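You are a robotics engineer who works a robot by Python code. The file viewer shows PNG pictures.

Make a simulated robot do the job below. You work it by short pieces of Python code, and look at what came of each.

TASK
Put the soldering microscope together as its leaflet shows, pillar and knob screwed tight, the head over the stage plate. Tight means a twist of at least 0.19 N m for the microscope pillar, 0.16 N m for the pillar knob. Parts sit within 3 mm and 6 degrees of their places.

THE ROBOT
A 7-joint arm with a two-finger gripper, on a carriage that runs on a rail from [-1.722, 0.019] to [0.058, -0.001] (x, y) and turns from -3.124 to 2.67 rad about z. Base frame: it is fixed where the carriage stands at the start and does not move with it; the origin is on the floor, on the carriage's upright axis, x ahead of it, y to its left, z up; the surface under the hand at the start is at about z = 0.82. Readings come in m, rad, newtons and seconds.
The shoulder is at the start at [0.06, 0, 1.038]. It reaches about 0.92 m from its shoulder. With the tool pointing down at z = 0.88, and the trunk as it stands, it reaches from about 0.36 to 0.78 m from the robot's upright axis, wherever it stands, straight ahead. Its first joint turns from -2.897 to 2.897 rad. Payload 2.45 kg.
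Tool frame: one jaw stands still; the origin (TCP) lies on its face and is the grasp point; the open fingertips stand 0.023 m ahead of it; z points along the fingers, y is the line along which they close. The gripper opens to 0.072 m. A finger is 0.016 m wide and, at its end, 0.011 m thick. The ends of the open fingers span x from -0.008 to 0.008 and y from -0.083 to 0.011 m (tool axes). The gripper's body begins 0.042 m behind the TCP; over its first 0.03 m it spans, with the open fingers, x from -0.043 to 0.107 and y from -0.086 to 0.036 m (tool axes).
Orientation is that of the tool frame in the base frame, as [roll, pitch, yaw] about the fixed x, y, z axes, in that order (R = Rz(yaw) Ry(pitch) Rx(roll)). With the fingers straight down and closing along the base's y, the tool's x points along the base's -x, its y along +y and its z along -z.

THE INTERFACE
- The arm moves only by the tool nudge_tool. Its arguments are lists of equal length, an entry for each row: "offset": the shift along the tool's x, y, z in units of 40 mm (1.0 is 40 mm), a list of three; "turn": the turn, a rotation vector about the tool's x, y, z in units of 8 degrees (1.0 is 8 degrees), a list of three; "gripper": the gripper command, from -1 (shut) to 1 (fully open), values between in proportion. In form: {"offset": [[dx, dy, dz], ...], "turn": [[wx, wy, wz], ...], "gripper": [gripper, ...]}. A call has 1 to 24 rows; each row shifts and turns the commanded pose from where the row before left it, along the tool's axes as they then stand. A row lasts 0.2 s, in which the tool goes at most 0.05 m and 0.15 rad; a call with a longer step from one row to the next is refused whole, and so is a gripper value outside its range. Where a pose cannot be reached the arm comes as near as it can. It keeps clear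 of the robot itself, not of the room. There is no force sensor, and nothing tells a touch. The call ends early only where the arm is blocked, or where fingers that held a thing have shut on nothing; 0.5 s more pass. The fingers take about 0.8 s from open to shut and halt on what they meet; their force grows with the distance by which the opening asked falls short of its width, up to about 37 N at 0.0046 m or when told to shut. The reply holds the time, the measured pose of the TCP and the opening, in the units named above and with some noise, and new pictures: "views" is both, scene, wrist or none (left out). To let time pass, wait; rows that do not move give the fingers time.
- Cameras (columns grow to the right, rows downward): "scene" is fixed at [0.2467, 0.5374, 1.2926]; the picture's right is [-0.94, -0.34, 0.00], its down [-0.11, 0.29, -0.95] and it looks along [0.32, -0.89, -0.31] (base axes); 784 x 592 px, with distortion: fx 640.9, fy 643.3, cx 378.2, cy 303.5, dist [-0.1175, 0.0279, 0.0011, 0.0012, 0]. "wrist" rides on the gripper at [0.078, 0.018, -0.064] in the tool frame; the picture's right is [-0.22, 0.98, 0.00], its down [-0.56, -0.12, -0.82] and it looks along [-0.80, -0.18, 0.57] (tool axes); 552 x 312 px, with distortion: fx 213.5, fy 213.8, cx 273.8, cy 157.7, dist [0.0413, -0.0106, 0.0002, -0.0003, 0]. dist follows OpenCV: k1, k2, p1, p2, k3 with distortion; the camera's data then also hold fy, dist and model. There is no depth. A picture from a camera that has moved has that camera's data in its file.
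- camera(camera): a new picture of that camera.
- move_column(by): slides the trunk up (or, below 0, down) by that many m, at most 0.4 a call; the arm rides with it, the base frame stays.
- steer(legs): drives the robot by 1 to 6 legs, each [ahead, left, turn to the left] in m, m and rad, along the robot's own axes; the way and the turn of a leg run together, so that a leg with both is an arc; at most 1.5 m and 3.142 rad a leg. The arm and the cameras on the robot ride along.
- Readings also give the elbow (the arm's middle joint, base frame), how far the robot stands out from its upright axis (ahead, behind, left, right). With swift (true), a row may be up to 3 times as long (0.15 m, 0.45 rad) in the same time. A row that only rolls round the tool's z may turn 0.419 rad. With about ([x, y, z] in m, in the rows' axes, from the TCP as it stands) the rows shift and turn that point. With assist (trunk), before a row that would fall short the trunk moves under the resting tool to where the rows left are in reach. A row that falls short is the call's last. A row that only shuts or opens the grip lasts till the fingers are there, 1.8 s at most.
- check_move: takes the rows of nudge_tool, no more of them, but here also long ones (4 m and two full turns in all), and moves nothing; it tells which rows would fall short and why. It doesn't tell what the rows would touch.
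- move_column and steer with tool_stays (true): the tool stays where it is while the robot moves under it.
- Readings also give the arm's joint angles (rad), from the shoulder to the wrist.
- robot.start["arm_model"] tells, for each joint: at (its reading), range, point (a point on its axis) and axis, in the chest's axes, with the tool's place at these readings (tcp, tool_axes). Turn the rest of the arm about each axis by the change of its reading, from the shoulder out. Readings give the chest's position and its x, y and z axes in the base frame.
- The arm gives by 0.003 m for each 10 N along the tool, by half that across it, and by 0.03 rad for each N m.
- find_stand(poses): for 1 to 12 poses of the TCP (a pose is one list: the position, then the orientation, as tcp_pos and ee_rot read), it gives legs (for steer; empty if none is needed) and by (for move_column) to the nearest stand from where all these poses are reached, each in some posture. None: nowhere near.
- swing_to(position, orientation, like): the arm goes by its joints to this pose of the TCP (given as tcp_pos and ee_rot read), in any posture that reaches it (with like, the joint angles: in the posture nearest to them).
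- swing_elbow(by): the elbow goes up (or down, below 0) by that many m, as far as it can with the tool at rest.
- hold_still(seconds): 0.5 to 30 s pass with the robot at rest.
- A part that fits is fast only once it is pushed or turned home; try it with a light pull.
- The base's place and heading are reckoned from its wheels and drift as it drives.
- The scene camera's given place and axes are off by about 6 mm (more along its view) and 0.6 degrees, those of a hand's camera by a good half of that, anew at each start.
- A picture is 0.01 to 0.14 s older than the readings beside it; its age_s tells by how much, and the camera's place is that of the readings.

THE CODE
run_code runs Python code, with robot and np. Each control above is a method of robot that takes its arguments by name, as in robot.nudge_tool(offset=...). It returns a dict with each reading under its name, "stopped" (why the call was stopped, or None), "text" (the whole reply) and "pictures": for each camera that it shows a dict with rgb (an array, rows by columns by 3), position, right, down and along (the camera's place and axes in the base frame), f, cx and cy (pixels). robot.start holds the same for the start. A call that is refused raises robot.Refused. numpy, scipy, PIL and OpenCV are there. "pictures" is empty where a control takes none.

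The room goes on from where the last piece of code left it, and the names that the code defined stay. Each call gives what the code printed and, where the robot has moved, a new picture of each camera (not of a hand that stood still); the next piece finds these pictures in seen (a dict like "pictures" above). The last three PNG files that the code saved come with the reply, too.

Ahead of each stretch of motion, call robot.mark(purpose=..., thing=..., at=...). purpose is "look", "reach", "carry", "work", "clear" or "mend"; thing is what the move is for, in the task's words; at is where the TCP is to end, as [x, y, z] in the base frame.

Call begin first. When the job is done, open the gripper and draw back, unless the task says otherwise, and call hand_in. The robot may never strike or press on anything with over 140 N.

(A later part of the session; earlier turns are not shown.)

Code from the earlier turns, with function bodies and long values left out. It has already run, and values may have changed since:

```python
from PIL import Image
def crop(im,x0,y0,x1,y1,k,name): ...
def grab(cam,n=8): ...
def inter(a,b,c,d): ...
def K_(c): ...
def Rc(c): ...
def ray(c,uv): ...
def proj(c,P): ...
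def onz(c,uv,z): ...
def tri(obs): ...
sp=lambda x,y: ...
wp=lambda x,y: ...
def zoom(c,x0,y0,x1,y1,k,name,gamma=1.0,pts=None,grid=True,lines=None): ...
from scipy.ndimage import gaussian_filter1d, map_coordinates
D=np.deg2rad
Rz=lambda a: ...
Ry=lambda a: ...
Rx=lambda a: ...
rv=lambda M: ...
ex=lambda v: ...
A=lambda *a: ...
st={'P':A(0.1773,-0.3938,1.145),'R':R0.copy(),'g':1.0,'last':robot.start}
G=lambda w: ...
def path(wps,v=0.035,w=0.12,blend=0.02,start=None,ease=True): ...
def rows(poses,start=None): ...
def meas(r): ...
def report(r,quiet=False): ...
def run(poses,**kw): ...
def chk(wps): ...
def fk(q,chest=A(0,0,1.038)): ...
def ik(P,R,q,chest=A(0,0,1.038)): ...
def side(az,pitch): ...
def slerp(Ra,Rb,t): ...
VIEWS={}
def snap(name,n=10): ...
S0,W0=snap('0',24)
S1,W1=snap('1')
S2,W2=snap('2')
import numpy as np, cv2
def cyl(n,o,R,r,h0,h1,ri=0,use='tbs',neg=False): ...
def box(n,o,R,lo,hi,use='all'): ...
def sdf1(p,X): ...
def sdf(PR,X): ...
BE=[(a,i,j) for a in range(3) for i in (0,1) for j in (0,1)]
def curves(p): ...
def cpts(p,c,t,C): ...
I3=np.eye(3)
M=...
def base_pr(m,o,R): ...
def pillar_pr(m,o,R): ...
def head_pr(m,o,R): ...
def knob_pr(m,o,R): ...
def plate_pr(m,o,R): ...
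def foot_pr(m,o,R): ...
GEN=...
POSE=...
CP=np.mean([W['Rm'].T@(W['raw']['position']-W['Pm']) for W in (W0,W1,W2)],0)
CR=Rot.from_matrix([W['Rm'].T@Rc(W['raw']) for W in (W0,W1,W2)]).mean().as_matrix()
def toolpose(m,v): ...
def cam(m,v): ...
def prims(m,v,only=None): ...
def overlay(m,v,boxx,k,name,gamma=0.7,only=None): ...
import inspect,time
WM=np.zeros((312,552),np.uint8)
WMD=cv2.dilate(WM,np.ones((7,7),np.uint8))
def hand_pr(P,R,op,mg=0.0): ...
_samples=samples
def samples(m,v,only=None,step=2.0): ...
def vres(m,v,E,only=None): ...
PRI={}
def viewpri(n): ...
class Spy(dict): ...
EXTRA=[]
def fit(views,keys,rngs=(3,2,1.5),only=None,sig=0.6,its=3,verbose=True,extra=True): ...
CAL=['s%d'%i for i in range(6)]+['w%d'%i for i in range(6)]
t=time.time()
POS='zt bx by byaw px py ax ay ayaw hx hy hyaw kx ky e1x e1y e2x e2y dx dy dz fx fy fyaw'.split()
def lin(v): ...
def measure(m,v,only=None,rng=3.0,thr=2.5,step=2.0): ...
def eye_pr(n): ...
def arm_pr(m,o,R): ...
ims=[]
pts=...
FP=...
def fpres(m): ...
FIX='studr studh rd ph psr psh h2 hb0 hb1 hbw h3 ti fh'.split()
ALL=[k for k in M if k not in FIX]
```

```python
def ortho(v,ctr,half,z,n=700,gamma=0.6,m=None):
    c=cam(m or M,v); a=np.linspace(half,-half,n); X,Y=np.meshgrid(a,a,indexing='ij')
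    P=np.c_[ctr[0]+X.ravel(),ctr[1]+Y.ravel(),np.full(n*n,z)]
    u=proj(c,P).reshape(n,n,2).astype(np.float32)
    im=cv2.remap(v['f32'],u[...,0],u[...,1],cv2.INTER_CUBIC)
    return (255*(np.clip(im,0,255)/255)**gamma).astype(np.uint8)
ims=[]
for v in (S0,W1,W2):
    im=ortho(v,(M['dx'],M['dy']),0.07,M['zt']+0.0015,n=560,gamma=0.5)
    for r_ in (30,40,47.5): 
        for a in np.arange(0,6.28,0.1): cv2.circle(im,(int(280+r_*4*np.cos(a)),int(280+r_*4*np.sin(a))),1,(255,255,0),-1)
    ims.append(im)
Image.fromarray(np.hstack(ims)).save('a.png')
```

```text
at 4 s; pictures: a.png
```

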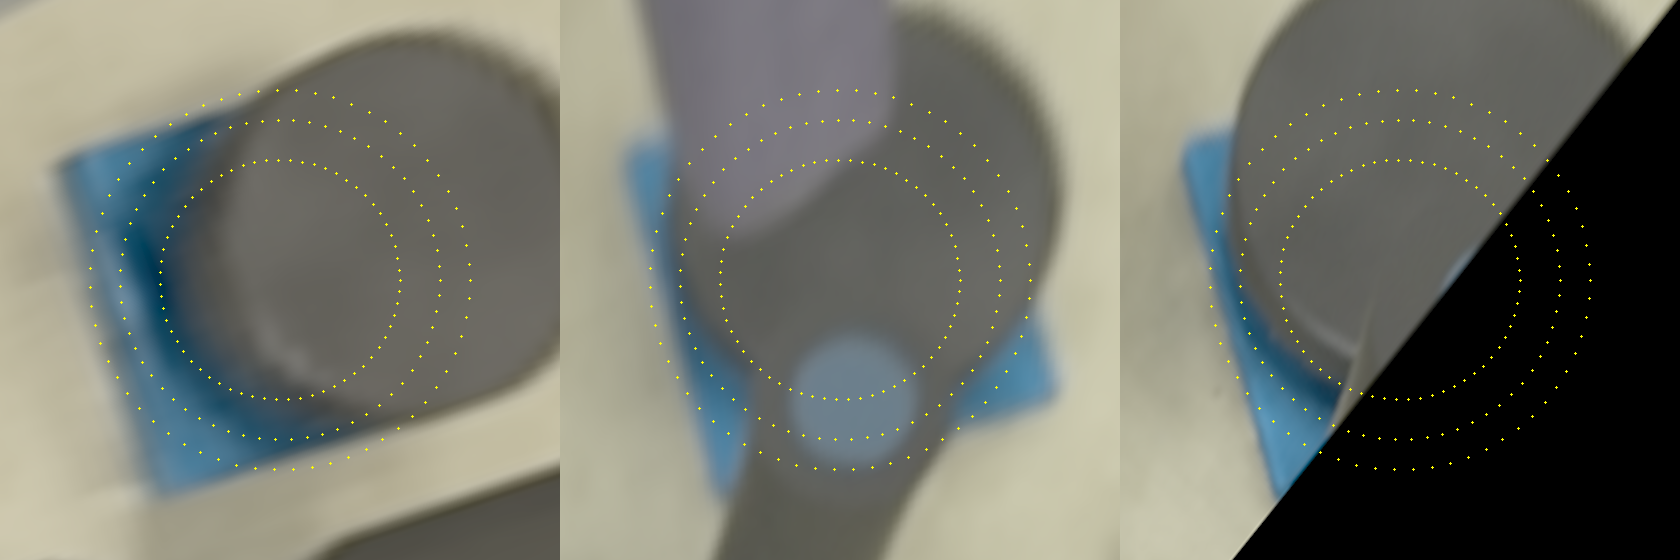

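```python
def hand_full(P,R,op):
    b=lambda n,lo,hi:box(n,P,R,lo,hi)
    Cc=CP+A(M['w0'],M['w1'],M['w2'])
    a=A(0.034,0.008,-0.091); e=Cc-CR[:,2]*0.012+CR[:,1]*0.012; z=(e-a)/np.linalg.norm(e-a); x=np.cross([0,1,0],z); x/=np.linalg.norm(x)
    return [b('f2',(-.008,-op-.0135,-.002),(.008,-op,.023)),b('f2b',(-.0105,-op-.017,-.042),(.0105,-op,0)),b('f1',(-.008,0,-.002),(.008,.011,.023)),b('f1b',(-.0105,0,-.042),(.0105,.014,0)),
      b('body',(-.025,-.086,-.078),(.025,.026,-.042)),b('motor',(-.043,-.022,-.09),(-.02,.022,-.05)),cyl('flange',P,R,.037,-.12,-.075),cyl('wr',P,R,.04,-.15,-.12),cyl('wr2',P,R,.055,-.21,-.15),
      box('cam',P+R@Cc,R@CR,(-.013,-.013,-.028),(.013,.013,0.0)),cyl('strut',P+R@a,R@np.c_[x,np.cross(z,x),z],0.004,0,np.linalg.norm(e-a))]
def wire(PR,c,n=40):
    return [proj(c,cpts(p,cv,np.linspace(0,1,n),c['position'])) for p in PR for cv in curves(p)]
ims=[]
for S in (S0,S1,S2):
    c=cam(M,S);P,R=toolpose(M,S);u=proj(c,P+R@A(0.03,0,-.07)).astype(int)
    ims.append(zoom(S,u[0]-75,u[1]-80,u[0]+75,u[1]+80,4,None,0.6,lines=wire(hand_full(P,R,S['open']),c,20)))
Image.fromarray(np.hstack(ims)).save('c.png')
def surf(p,d=0.004):
    if p['k']=='b':
        g=[np.linspace(p['lo'][i],p['hi'][i],max(2,int((p['hi'][i]-p['lo'][i])/d)+1)) for i in range(3)]
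        Q=np.stack(np.meshgrid(*g,indexing='ij'),-1).reshape(-1,3); Q=Q[((Q==p['lo'])|(Q==p['hi'])).any(1)]
    else:
        a=np.linspace(0,6.283,max(8,int(6.283*p['r']/d))); L=[]
        for h in np.linspace(p['h0'],p['h1'],max(2,int((p['h1']-p['h0'])/d)+1)): L.append(np.c_[p['r']*np.cos(a),p['r']*np.sin(a),a*0+h])
        Q=np.concatenate(L)
    return Q@p['R'].T+p['o']
def env_pr():
    return [box('table',A(0,0,M['zt']),I3,(0.42,-0.9,-0.05),(1.1,0.6,0)),box('table2',A(0,0,M['zt']),I3,(-0.5,-0.9,-0.05),(0.5,-0.28,0)),box('shelf',A(0,0,0),I3,(0.75,-0.375,0.82),(1.0,0.075,0.978)),
     box('leaflet',A(0.758,0,0.977),Ry(D(25)),(0,-0.36,0),(0.05,0.065,0.33))]
def clear(HP,PR,top=4,skip=()):
    out=[]
    for h in HP:
        X=surf(h)
        for p in PR:
            if p['neg'] or p['n'] in skip or p.get('part') in skip: continue
            out.append((sdf1(p,X).min(),h['n'],p.get('part',p['n'])))
    out.sort(); seen_=set(); o=[]
    for d,a,b in out:
        if (a,b) not in seen_: seen_.add((a,b)); o.append('%s-%s %.1f'%(a,b,d*1e3))
    return ', '.join(o[:top])
PRn=prims(M,S0)+env_pr()
def rimpose(az,pit,inn,h):
    R=side(az,pit); tip=A(M['dx'],M['dy'],M['zt']+h)-(M['dr']-inn)*A(np.cos(az),np.sin(az),0)
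    return tip-0.023*R[:,2],R
for az in (-45,-52,-58,-64,-70):
    for pit in (20,25,30,35):
        P,R=rimpose(D(az),D(pit),0.006,0.011)
        print(az,pit,clear([h for h in hand_full(P,R,0.025) if h['n']!='f1'],PRn,4,skip=('plate',)))
d=ray(cam(M,S0),(189,133)); c=cam(M,S0)['position']; print(c+d*(-0.357-c[1])/d[1])
```

```text
-45 20 flange-knob -6.8, body-knob -4.7, cam-table 4.2, cam-table2 4.2
-45 25 body-knob 0.7, flange-knob 1.3, f1b-table 8.0, body-e1 8.4
-45 30 body-knob 5.1, body-e1 7.8, f1b-foot 10.1, f1b-table 10.4
-45 35 body-e1 7.5, body-knob 9.4, f1b-foot 10.7, f1b-table 12.7
-52 20 body-knob -5.0, flange-knob -4.0, cam-table 4.2, cam-table2 4.4
-52 25 body-knob -1.0, flange-knob 2.3, f1b-table 8.0, f1b-knob 10.9
-52 30 body-knob 3.4, f1b-table 10.4, flange-knob 10.4, f1b-foot 12.7
-52 35 body-knob 9.4, f1b-table 12.7, f1b-foot 14.5, body-e1 17.2
-58 20 body-knob -4.2, wr2-arm -3.3, flange-knob 1.6, cam-table 4.2
-58 25 body-knob 0.5, wr2-arm 4.2, flange-knob 6.8, f1b-table 8.0
-58 30 body-knob 3.9, f1b-table 10.4, wr2-arm 11.9, flange-knob 12.4
-58 35 body-knob 9.4, f1b-table 12.7, f1b-foot 15.6, cam-knob 17.7
-64 20 wr2-arm -12.2, cam-table 4.2, cam-knob 4.6, cam-table2 4.7
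-64 25 wr2-arm -4.8, cam-knob 4.4, body-knob 7.6, f1b-table 8.0
-64 30 wr2-arm 5.3, cam-knob 7.5, body-knob 8.4, f1b-table 10.4
-64 35 cam-knob 10.3, body-knob 11.5, f1b-table 12.7, wr2-arm 17.4
-70 20 wr2-arm -19.3, cam-knob -1.8, wr-arm 0.2, cam-table 4.2
-70 25 wr2-arm -7.3, cam-knob -1.7, wr-arm 3.7, f1b-table 8.0
-70 30 cam-knob 0.8, wr2-arm 1.6, f1b-table 10.4, wr-arm 12.5
-70 35 wr2-head 4.4, cam-knob 7.8, f1b-table 12.7, wr2-arm 14.9
[ 0.9063 -0.357   1.2341]
at 4 s; pictures: c.png
```

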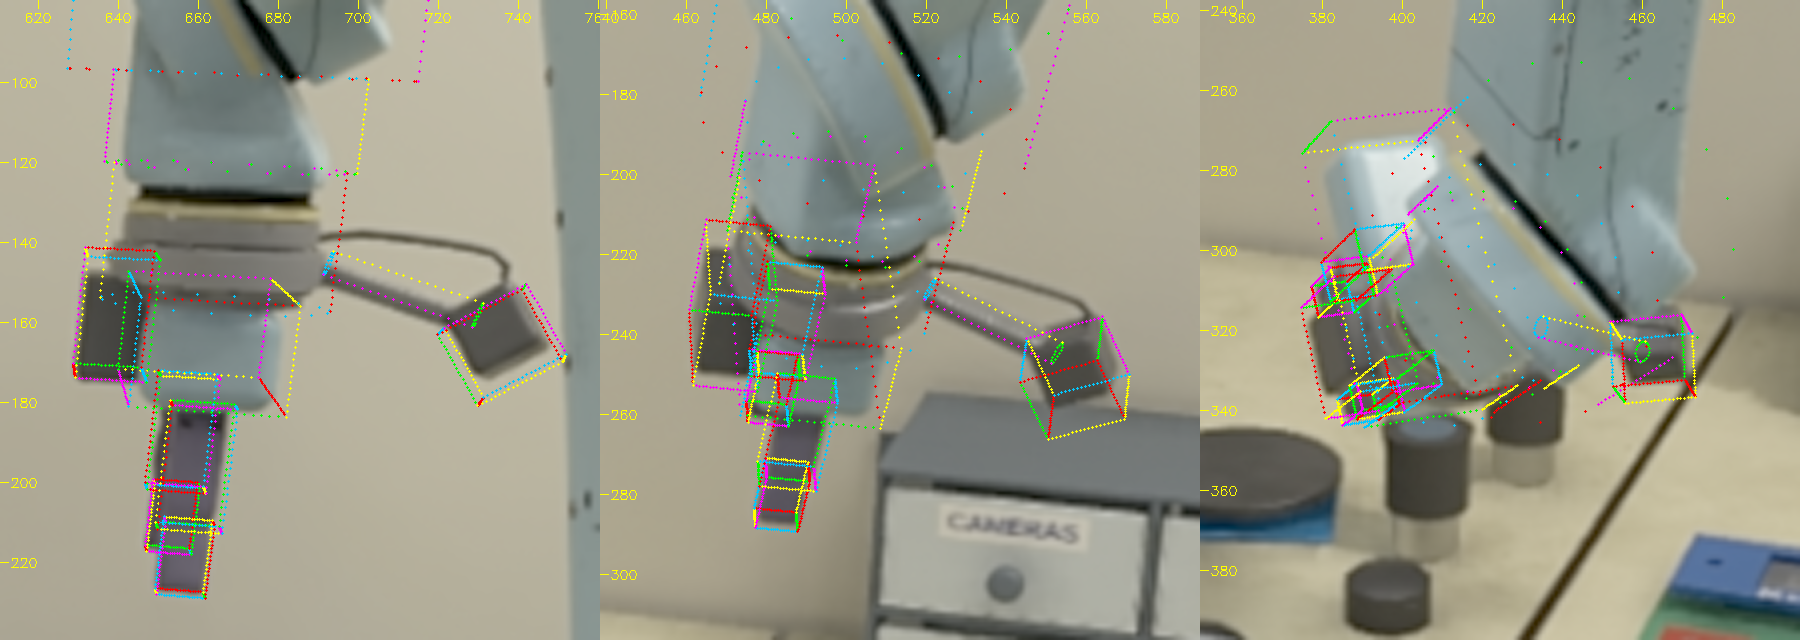

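```python
def env_pr():
    return [box('table',A(0,0,M['zt']),I3,(0.42,-0.9,-0.05),(1.1,0.6,0)),box('table2',A(0,0,M['zt']),I3,(-0.5,-0.9,-0.05),(0.5,-0.28,0)),box('shelf',A(0,0,0),I3,(0.752,-0.375,0.82),(1.0,0.075,0.976)),
     box('leaflet',A(0.759,0,0.975),Ry(D(29.5)),(0,-0.36,0),(0.05,0.065,0.30))]
def pclear(poses,PR,skip=(),held=None,top=3,hskip=()):
    for P,R,g in poses:
        HP=[h for h in hand_full(P,R,(g+1)*0.036) if h['n'] not in hskip]
        if held: HP+=held(P,R)
        print(np.round(P,3),clear(HP,PR,top,skip))
PRn=prims(M,S0)+env_pr()
AZ=D(-57);PIT=D(33)
P,R=rimpose(AZ,PIT,-0.010,0.022)
ps=path([(P,R,G(0.022))],v=0.025)
pclear(ps,PRn)
```

```text
[ 0.56  -0.374  0.918] f1-e1 26.8, f1b-e1 37.6, body-head 40.5
[ 0.573 -0.379  0.9  ] f1-e1 26.1, f2-e1 30.7, f1b-e1 32.3
[ 0.587 -0.385  0.881] f1-knob 26.6, f2b-e1 28.4, f1-plate 28.4
[ 0.599 -0.391  0.863] f1-plate 14.4, f1-foot 17.4, f1b-knob 19.2
[ 0.604 -0.393  0.856] f1-plate 10.0, f1-table 12.8, f1-foot 13.7
at 4 s; pictures: none, as the robot has not moved
```

```python
_snap=snap
def snap(name,n=10):
    s_,w_=_snap(name,n)
    for v in (s_,w_): v['pose']=dict(POSE)
    viewpri(name); return s_,w_
r=run(ps)
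S3,W3=snap('3'); W3['rs']=2
overlay(M,W3,(140,0,552,200),3.5,'a.png',0.55)
zoom(W3,200,10,340,130,10,'b.png',0.5);
```

```text
t 5.7 P [ 0.604  -0.3925  0.8554] err mm [-0.   0.1 -0.5] mrad [-0.9 -1.8 -1.4] open 0.0235 q [0.134, 1.086, -0.583, 1.721, 0.447, -0.466, -1.023]
at 6 s; pictures: scene, wrist, a.png, b.png
```

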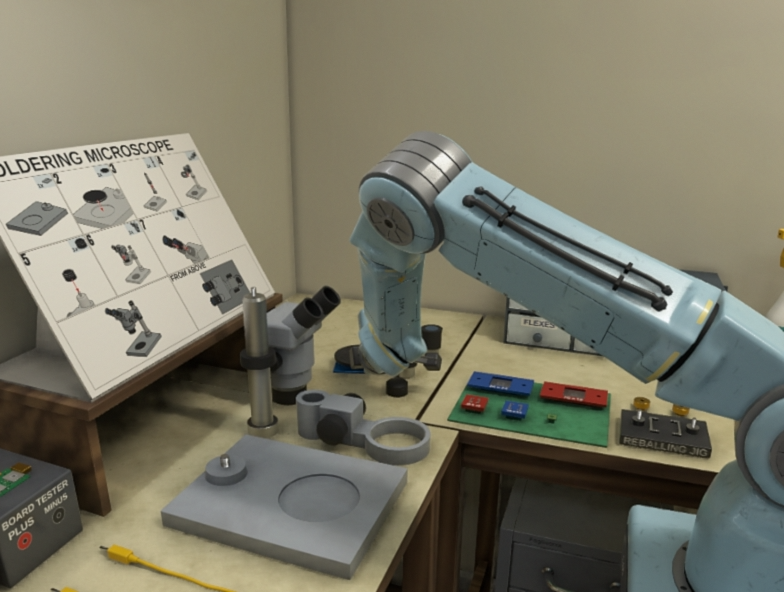

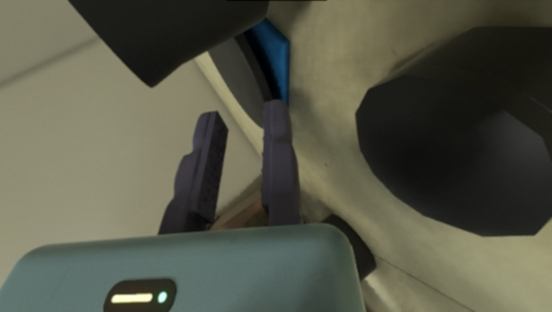

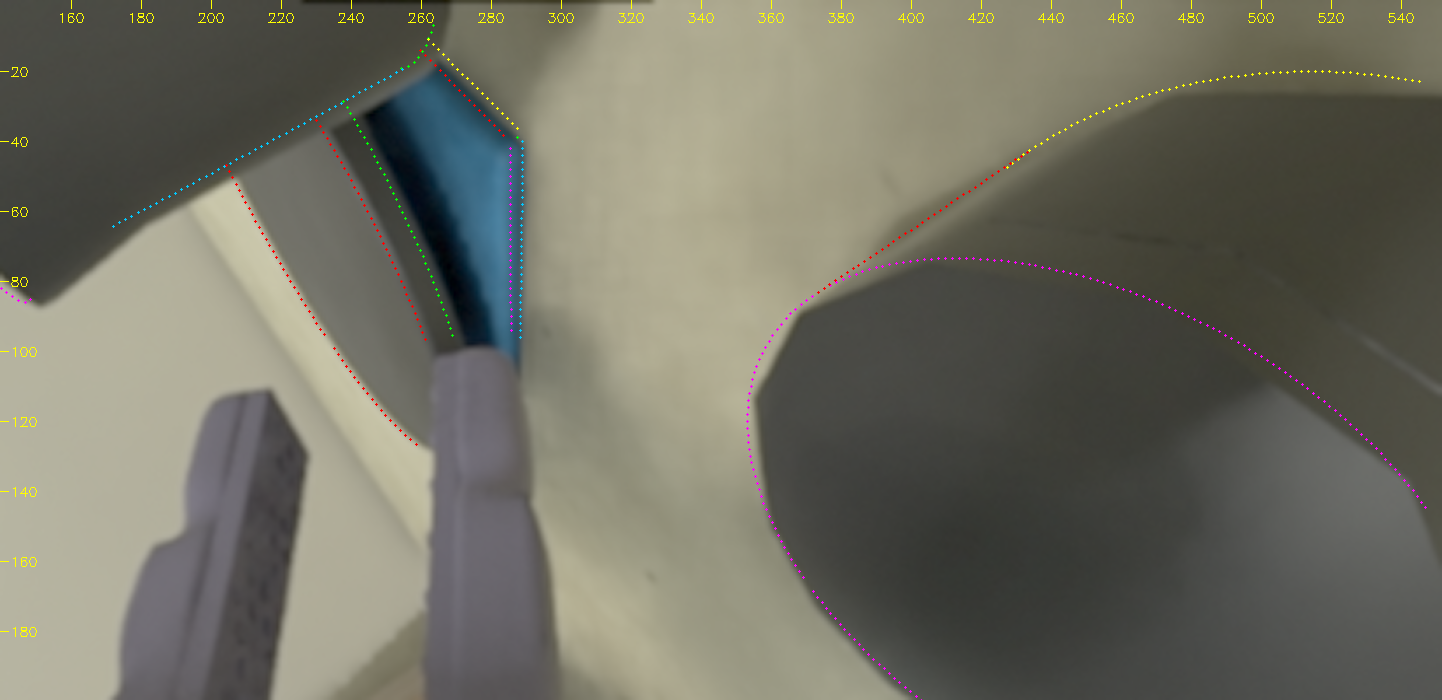

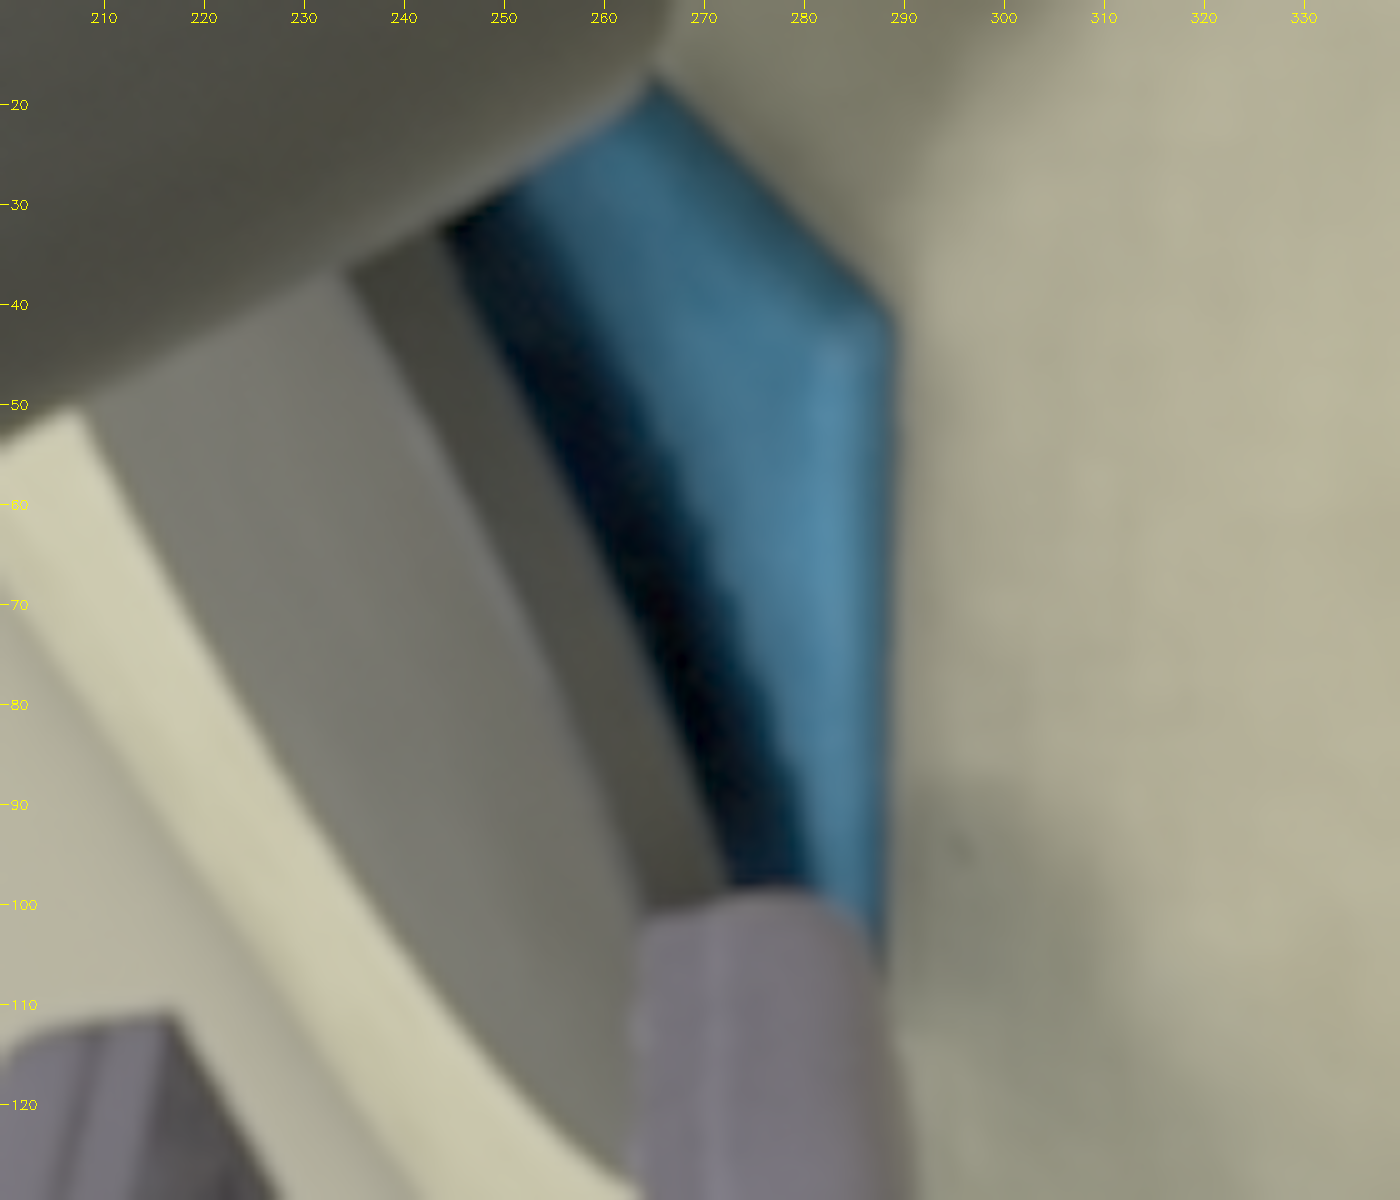

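```python
FP+=[('w3',1,'f',(264.0,101.2)),('w3',1,'m',(216.8,110.4))]
W3['skip']=[('knob','t'),('knob','b'),('knob','s+'),('knob','s-')]
def allkeys(): return [k for k in M if k not in FIX]
def foot_pr(m,o,R): return [box('foot',o,R,(-m['fa'],-m['fb'],0),(m['fa'],m['fb'],0.0008),use=[(0,0,0),(0,1,0),(1,0,0),(1,1,0)])]
GEN['foot']=foot_pr
fit(['s0','w0','w1','w2','w3'],allkeys(),rngs=(2,1.5,1.2,1.2),verbose='all')
print(np.round(fpres(M).reshape(-1,2)*.5,1).tolist())
overlay(M,W3,(200,10,340,130),10,'a.png',0.45)
ims=[]
for v in (S0,W2,W3):
    im=ortho(v,(M['dx'],M['dy']),0.07,M['zt']+0.002,n=560,gamma=0.5)
    for r_ in (20,30,40,47.5): 
        for a in np.arange(0,6.28,0.1): cv2.circle(im,(int(280+r_*4*np.cos(a)),int(280+r_*4*np.sin(a))),1,(255,255,0),-1)
    ims.append(im)
Image.fromarray(np.hstack(ims)).save('b.png')
print(np.round(W3['f32'][60,240:294:2]).astype(int).tolist())
```

```text
s0 n1768 med0.14; w0 n909 med0.12; w1 n1491 med0.14; w2 n914 med0.20; w3 n327 med0.16; x n26 med0.63
zt=820.9(0.5) bx=571.8(0.7) by=-32.7(0.7) byaw=-10.6(1.6) bl=119.4(0.2) bw=94.5(0.2) bh=21.5(0.1) sx=88.8(0.3) bossr=25.6(0.2) bossh=13.1(0.2) rx=-40.1(0.2) rr=48.5(0.1) px=692.1(0.7) py=-178.9(0.6) pfr=22.8(0.2) pfh=16.8(0.3) pr=15.9(0.1) pcr=25.4(0.3) pc0=109.6(0.3) pc1=129.9(0.4) ax=619.8(0.6) ay=-204.9(0.5) ayaw=-10.9(1.7) asr=24.8(0.1) asi=16.3(0.2) ah=55.3(0.1) ab0=-69.6(0.3) abw=20.7(0.1) abh=54.9(0.2) anw=19.5(0.2) anh=23.1(0.2) arx=-129.6(0.3) aro=45.7(0.1) ari=38.5(0.1) arh=23.5(0.1) akx=-44.6(0.2) akz=29.7(0.2) akr=20.8(0.1) akw=42.0(0.2) hx=705.4(0.7) hy=-288.9(0.5) hyaw=-12.8(2.8) h0r=28.5(0.2) h0=35.5(0.2) h1r=38.1(0.3) h1=61.5(0.2) h2r=43.0(0.3) tx=-65.5(0.3) ty=32.1(0.1) tz=172.9(0.3) ta=777.2(9.4) tr=18.8(0.1) tl=25.5(0.3) hkz=90.0(0.9) hkr=17.7(1.5) hkw=52.9(0.4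) hkx=-4.1(1.7) kx=545.9(0.5) ky=-367.1(0.4) kr=18.6(0.1) kh=17.6(0.2) e1x=551.6(0.5) e1y=-436.8(0.4) e2x=533.0(0.5) e2y=-529.8(0.5) ebr=14.9(0.2) ebh=21.4(0.2) er=19.0(0.1) eh=57.1(0.3) etr=20.6(0.2) elr=15.6(0.3) dx=646.7(0.7) dy=-456.9(0.5) dz=17.9(0.2) dr=47.8(0.2) dt=4.8(0.3) fx=647.1(4.3) fy=-457.4(4.2) fyaw=276.1(4.8) fa=44.8(4.3) fb=45.3(4.2) s0=-1.1(1.5) s1=8.9(1.6) s2=6.4(0.9) s3=9.1(0.6) s4=2.8(0.7) s5=0.9(1.5) w0=-1.5(0.3) w1=3.8(0.4) w2=2.1(0.4) w3=-0.7(1.0) w4=-7.3(1.2) w5=-1.2(1.3) v0_0=-0.2(0.4) v0_1=-0.0(0.4) v0_2=-0.0(0.4) v0_3=-0.8(1.0) v0_4=-0.2(1.1) v0_5=-0.6(1.0) v1_0=-0.6(0.3) v1_1=0.6(0.3) v1_2=-0.3(0.3) v1_3=0.6(0.9) v1_4=0.7(1.0) v1_5=1.5(1.0) v2_0=0.8(0.3) v2_1=0.3(0.3) v2_2=0.2(0.3) v2_3=-0.7(1.0) v2_4=-0.9(1.2) v2_5=0.0(1.1) elh=60.4(0.3) ak0=27.2(0.2) fo=2.5(0.4) fw=7.6(0.1) ftz=23.0(0.3) fy0=-0.4(0.4) v3_0=0.4(0.4) v3_1=0.1(0.3) v3_2=1.4(0.3) v3_3=0.3(1.2) v3_4=2.3(1.2) v3_5=-0.3(1.3)
[[-0.1, -0.4], [0.4, -0.1], [0.3, 0.4], [-0.7, -0.6], [-0.1, -0.3], [0.2, -0.1], [-0.2, 1.1], [0.2, 0.1], [-0.3, 0.3], [-0.1, -0.8], [-0.7, -0.7], [0.4, 0.6], [-0.0, -0.3]]
[[52, 51, 43], [51, 50, 44], [51, 51, 47], [42, 42, 39], [21, 22, 19], [21, 22, 18], [22, 22, 19], [21, 22, 20], [15, 17, 18], [1, 3, 6], [0, 1, 3], [0, 1, 3], [0, 3, 5], [0, 6, 11], [4, 17, 29], [11, 34, 51], [14, 42, 64], [18, 51, 76], [21, 57, 84], [22, 61, 91], [23, 66, 99], [28, 74, 107], [25, 66, 95], [17, 47, 67], [19, 36, 45], [59, 62, 53], [82, 80, 62]]
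at 6 s; pictures: a.png, b.png
```

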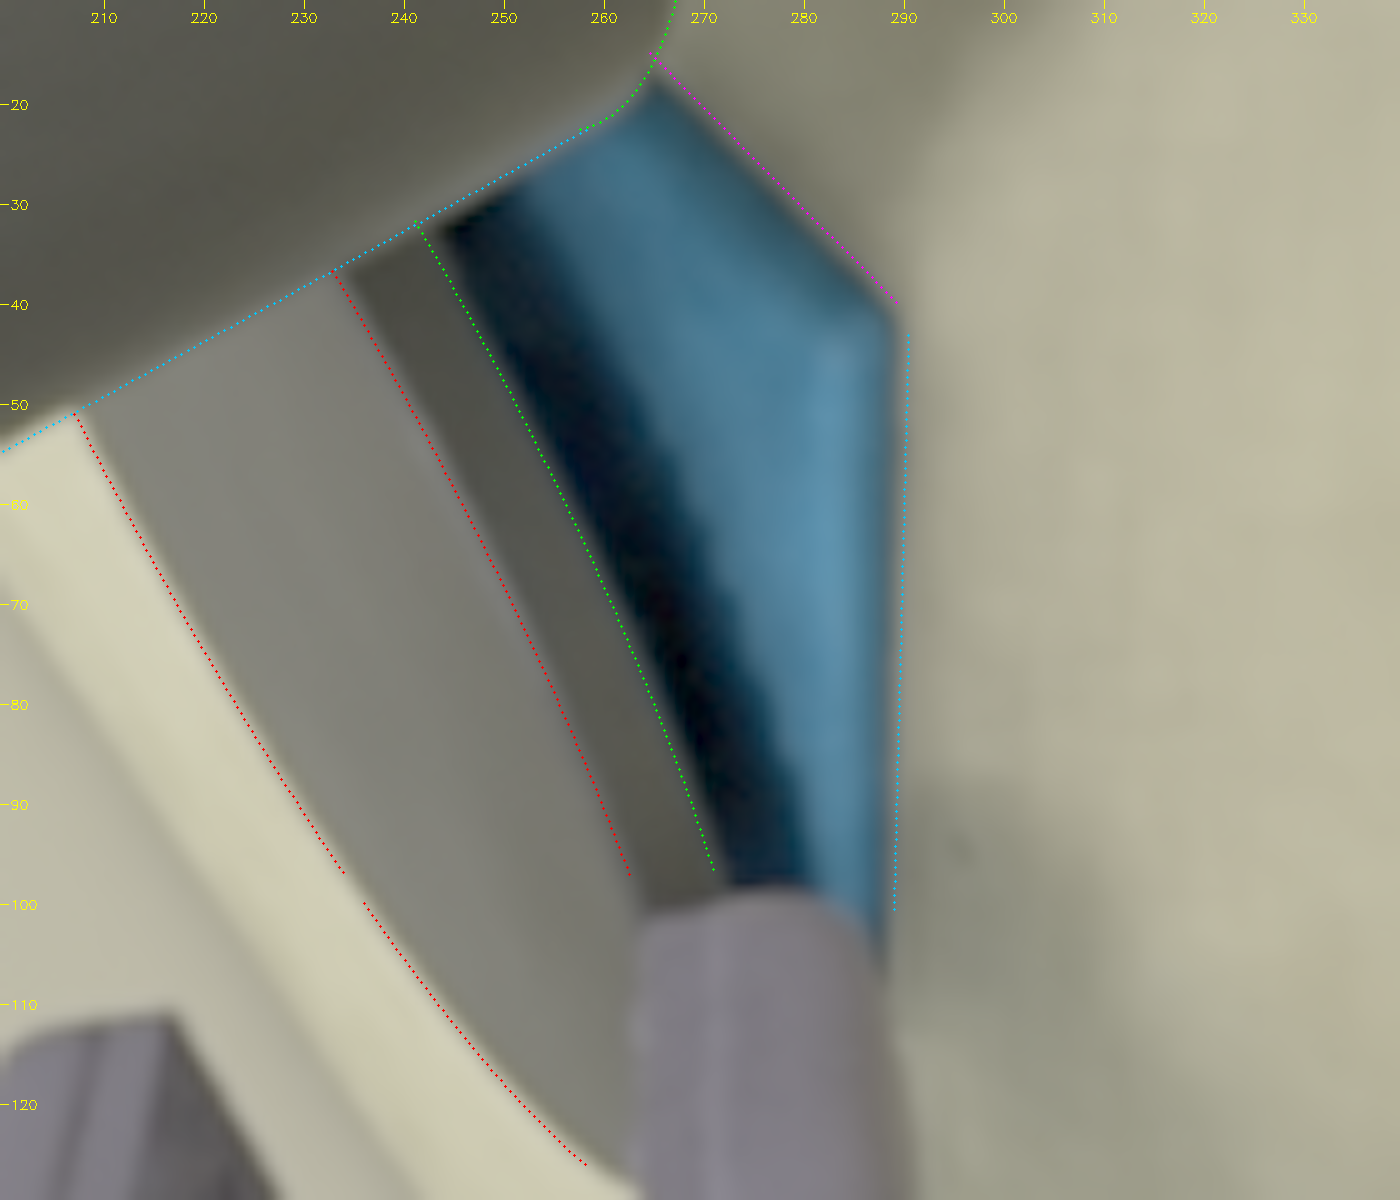

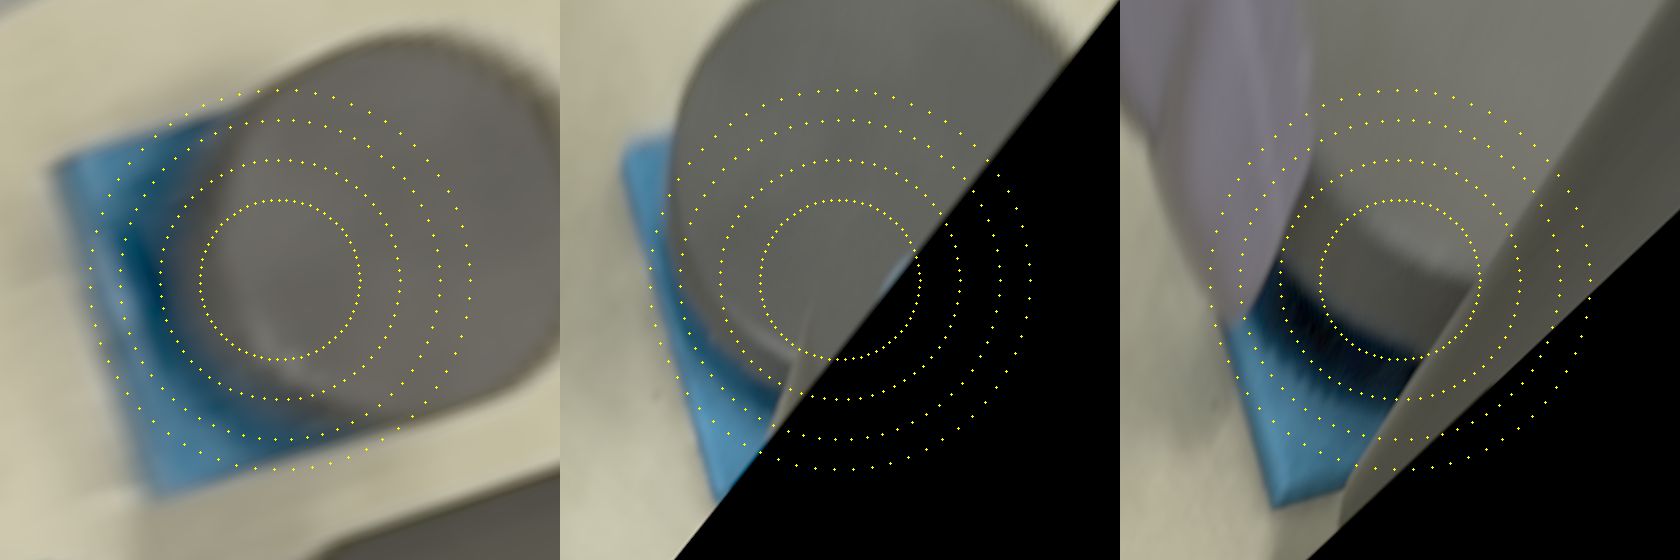

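```python
rs=np.arange(0.024,0.064,0.003)
print('r   ',np.round(rs*1e3))
for az in (150,135,123):
  print(az)
  for v in (S0,W1,W2,W3):
    c=cam(M,v); P=np.c_[M['dx']+rs*np.cos(D(az)),M['dy']+rs*np.sin(D(az)),rs*0+M['zt']+0.002]
    u=proj(c,P); b=map_coordinates(v['f32'][...,2],[u[:,1],u[:,0]],order=1)
    u0=proj(c,A(0.62,-0.39,M['zt'])); t=v['f32'][int(u0[1]),int(u0[0]),2]
    print(v['name'],np.round(b/t*100),round(t))
zoom(S3,320,335,400,385,14,'a.png',0.6);
```

```text
r    [24. 27. 30. 33. 36. 39. 42. 45. 48. 51. 54. 57. 60. 63.]
150
s0 [27. 30. 33. 36. 42. 54. 69. 78. 83. 87. 89. 89. 80. 72.] 105
w1 [41. 41. 39. 38. 38. 39. 43. 54. 68. 84. 93. 95. 87. 87.] 94
w2 [ 40.  26.  28.  28.  35.  59.  84. 107. 121. 125. 122. 126. 130.  88.] 88
w3 [  6.   8.  17.  36.  66.  82.  98. 109. 114. 112. 120. 138. 122.  82.] 70
135
s0 [27. 29. 32. 39. 50. 63. 72. 75. 73. 72. 75. 85. 88. 89.] 105
w1 [37. 37. 36. 38. 52. 66. 78. 87. 93. 95. 96. 93. 94. 96.] 94
w2 [ 48.  29.  31.  37.  44.  63.  96. 116. 144. 114. 112. 114. 120. 123.] 88
w3 [  3.   5.  13.  36.  65. 101. 116. 134. 142.  90.  78.  95. 108. 110.] 70
123
s0 [ 26.  27.  29.  36.  46.  64.  71.  67.  71.  86. 103.  99.  96.  94.] 105
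w1 [33. 34. 33. 33. 44. 57. 63. 68. 78. 82. 81. 85. 88. 91.] 94
w2 [ 51.  35.  29.  38.  45.  60.  85.  98.  85.  92.  95. 109. 109. 106.] 88
w3 [  1.   4.  11.  23.  51. 103. 126. 115.  68.  67.  71.  76.  80.  84.] 70
at 6 s; pictures: a.png
```

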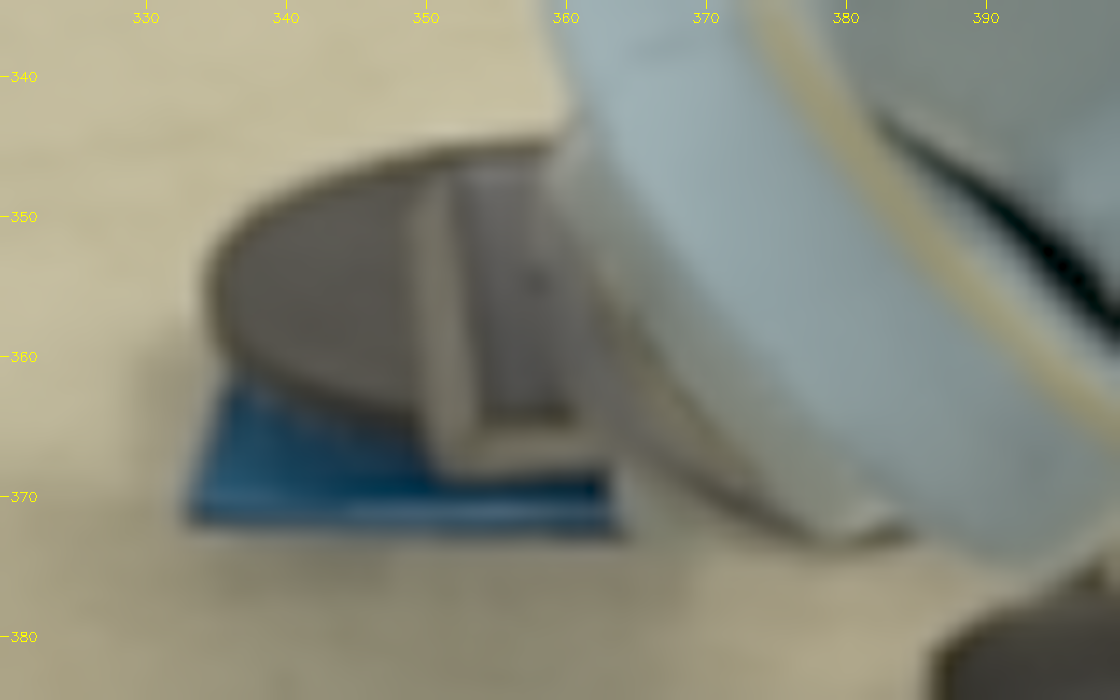

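```python
for n in '0123':
    v=VIEWS['w'+n];P,R=toolpose(M,v); print(n,'est-cmd',np.round((P-v['Pc'])*1e3,1),np.round(rv(R@v['Rcmd'].T)*1e3,1),'meas-cmd',np.round((v['Pm']-v['Pc'])*1e3,1),'cam-cmd',np.round((v['T0'][0]-v['Pc'])*1e3,1))
AZ=D(-63);PIT=D(33)
Pa,R=rimpose(AZ,PIT,-0.005,0.0108); Pb,_=rimpose(AZ,PIT,0.0045,0.0102)
ps=path([(Pa,R,None,0.008),(Pb,R,None,0.004)])
pclear(ps[-1:],prims(M,S0)+env_pr(),top=8)
r=run(ps)
S4,W4=snap('4'); W4['rs']=2
overlay(M,W4,(200,20,340,140),10,'a.png',0.5);
```

```text
0 est-cmd [ 0.3  1.  -0.3] [-0.5 -1.9 -0.1] meas-cmd [-0.6  0.9 -0.5] cam-cmd [ 0.5  1.  -0.2]
1 est-cmd [-0.4  0.2 -0.9] [-0.8 -0.1  2. ] meas-cmd [-0.1  0.3 -0.9] cam-cmd [ 0.2 -0.4 -0.6]
2 est-cmd [-0.8  0.2 -1.9] [ 1.5 -2.6  2.9] meas-cmd [-0.5  0.5 -1.4] cam-cmd [-1.5 -0.1 -2.1]
3 est-cmd [-0.8 -0.8 -1.6] [ 1.  -3.4 -1.6] meas-cmd [-0.   0.1 -0.5] cam-cmd [-1.2 -0.8 -3. ]
[ 0.618 -0.401  0.844] f1-plate 0.7, f1-table 1.0, f1-foot 2.1, body-knob 8.4, cam-knob 9.6, f2-plate 10.7, f1b-table 11.0, wr2-arm 12.0
t 7.2 P [ 0.618  -0.4019  0.8434] err mm [-0.3 -0.7 -0.2] mrad [ 2.5  0.1 -0.6] open 0.0235 q [0.061, 1.187, -0.702, 1.607, 0.572, -0.3, -1.049]
at 7 s; pictures: scene, wrist, a.png
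```

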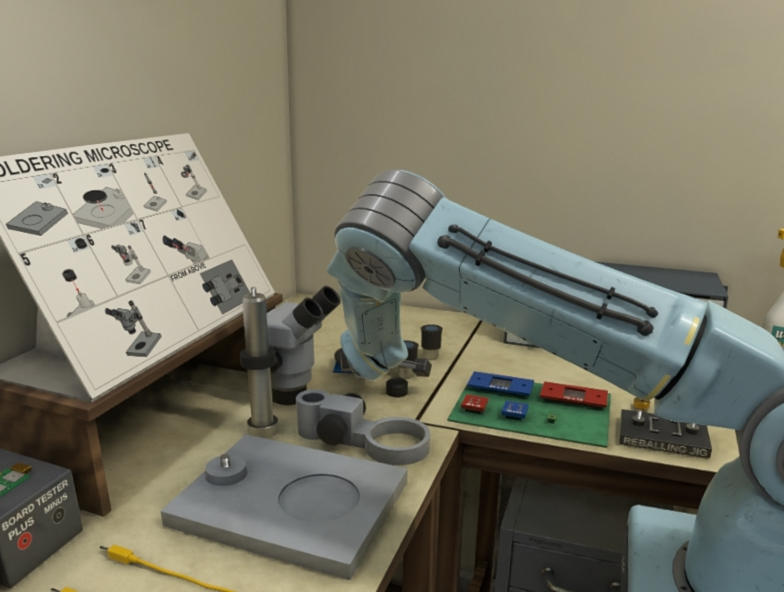

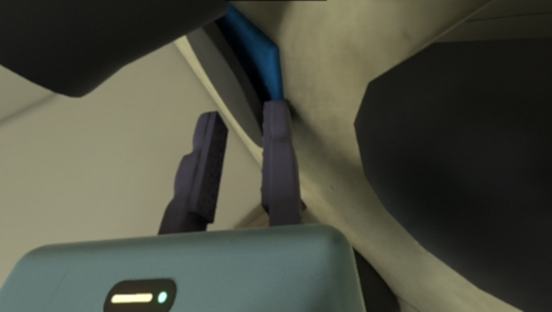

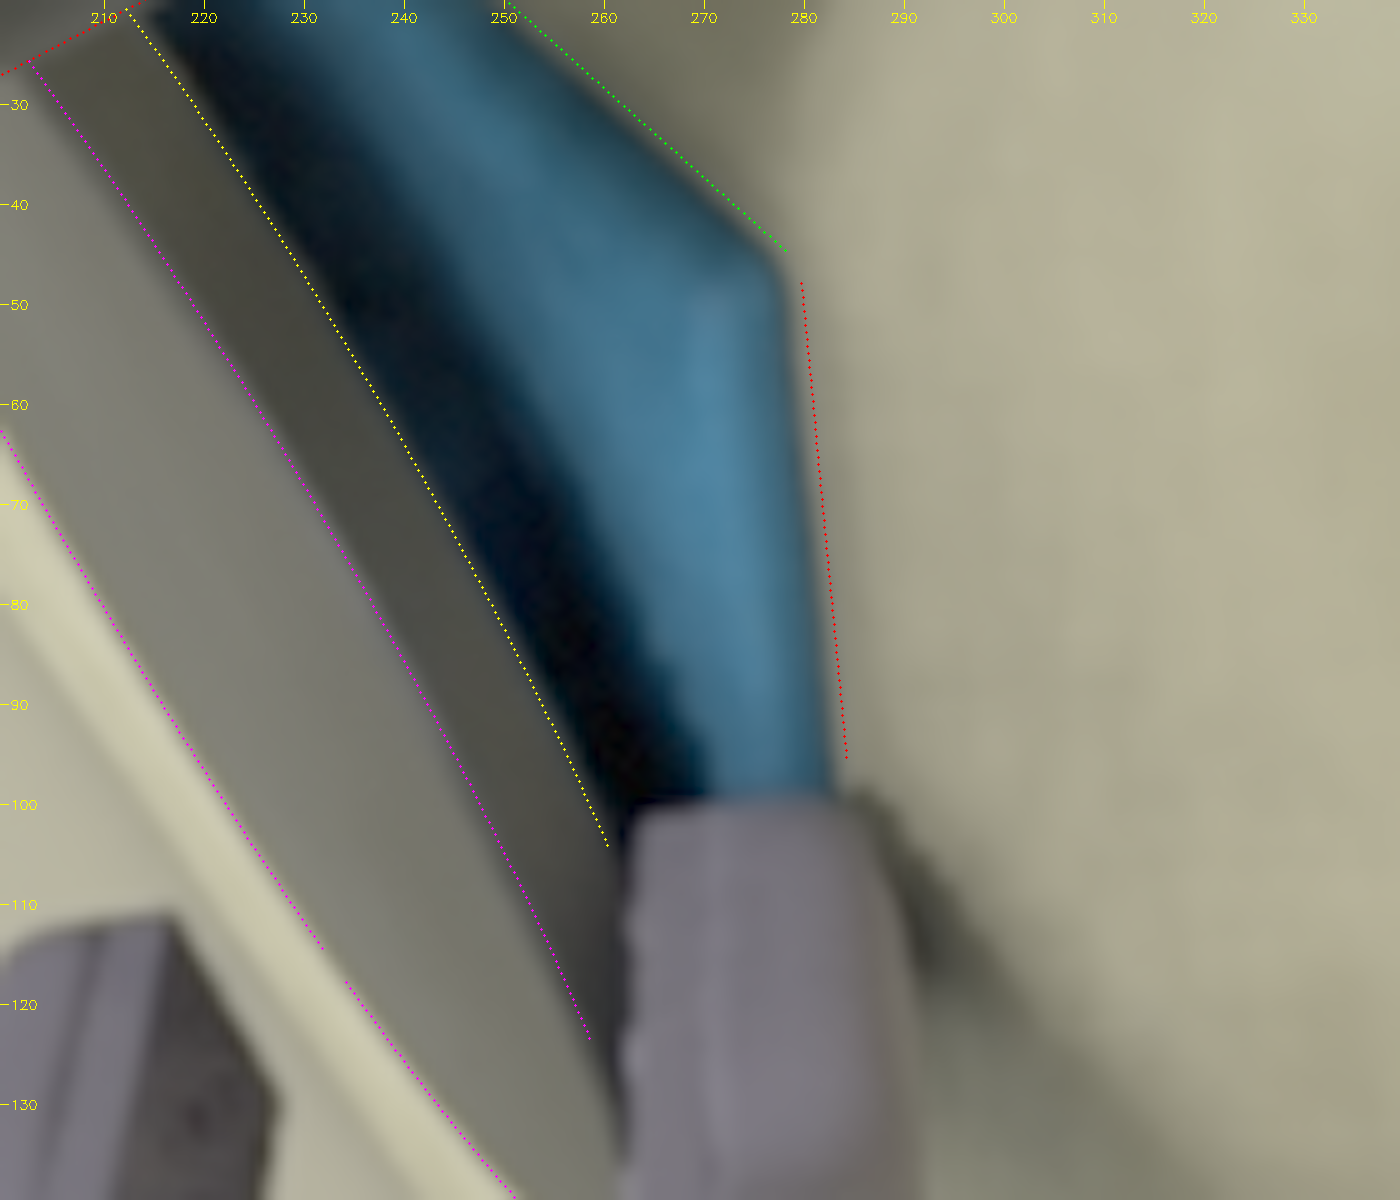

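```python
W4['skip']=['knob']
fit(['w4'],viewpri('4'),rngs=(2,1.5,1.2),verbose='all')
P,R=toolpose(M,W4);print(np.round((P-st['P'])*1e3,1))
Pc_,R=rimpose(AZ,D(25),0.009,0.023)
ps=path([(Pc_,R,None,0.004)])
pclear(ps,prims(M,S0)+env_pr(),top=5,skip=('plate',))
```

```text
w4 n384 med0.20
v4_0=0.3(0.1) v4_1=-0.8(0.1) v4_2=0.4(0.0) v4_3=3.3(0.9) v4_4=2.3(0.9) v4_5=0.7(1.4)
[-0.8  0.2 -0.8]
[ 0.618 -0.401  0.844] f1-foot 1.5, f1-table 2.0, body-knob 8.6, cam-knob 9.6, wr2-arm 11.0
[ 0.619 -0.402  0.847] f1-foot 4.3, f1-table 5.1, wr2-arm 8.5, body-knob 9.3, cam-knob 9.5
[ 0.619 -0.403  0.85 ] wr2-arm 6.2, f1-foot 8.0, f1-table 8.8, cam-knob 9.5, body-knob 10.1
[ 0.62  -0.404  0.853] wr2-arm 4.3, cam-knob 9.7, body-knob 10.8, f1-foot 11.1, f1-table 11.9
[ 0.62  -0.404  0.854] wr2-arm 3.9, cam-knob 9.7, body-knob 11.0, f1-foot 12.2, f1-table 13.0
at 7 s; pictures: none, as the robot has not moved
```

```python
Pc_,R=rimpose(AZ,D(28),0.009,0.023)
r=run(path([(Pc_,R,None,0.004)]))
S5,W5=snap('5'); W5['rs']=2; W5['skip']=['knob']
overlay(M,W5,(170,0,320,150),8,'a.png',0.5);
```

```text
t 8.4 P [ 0.6194 -0.403   0.8551] err mm [-0.5  1.3  0.4] mrad [-3.1  2.9 -0.6] open 0.0235 q [0.021, 1.215, -0.759, 1.623, 0.634, -0.379, -1.018]
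at 9 s; pictures: scene, wrist, a.png
```

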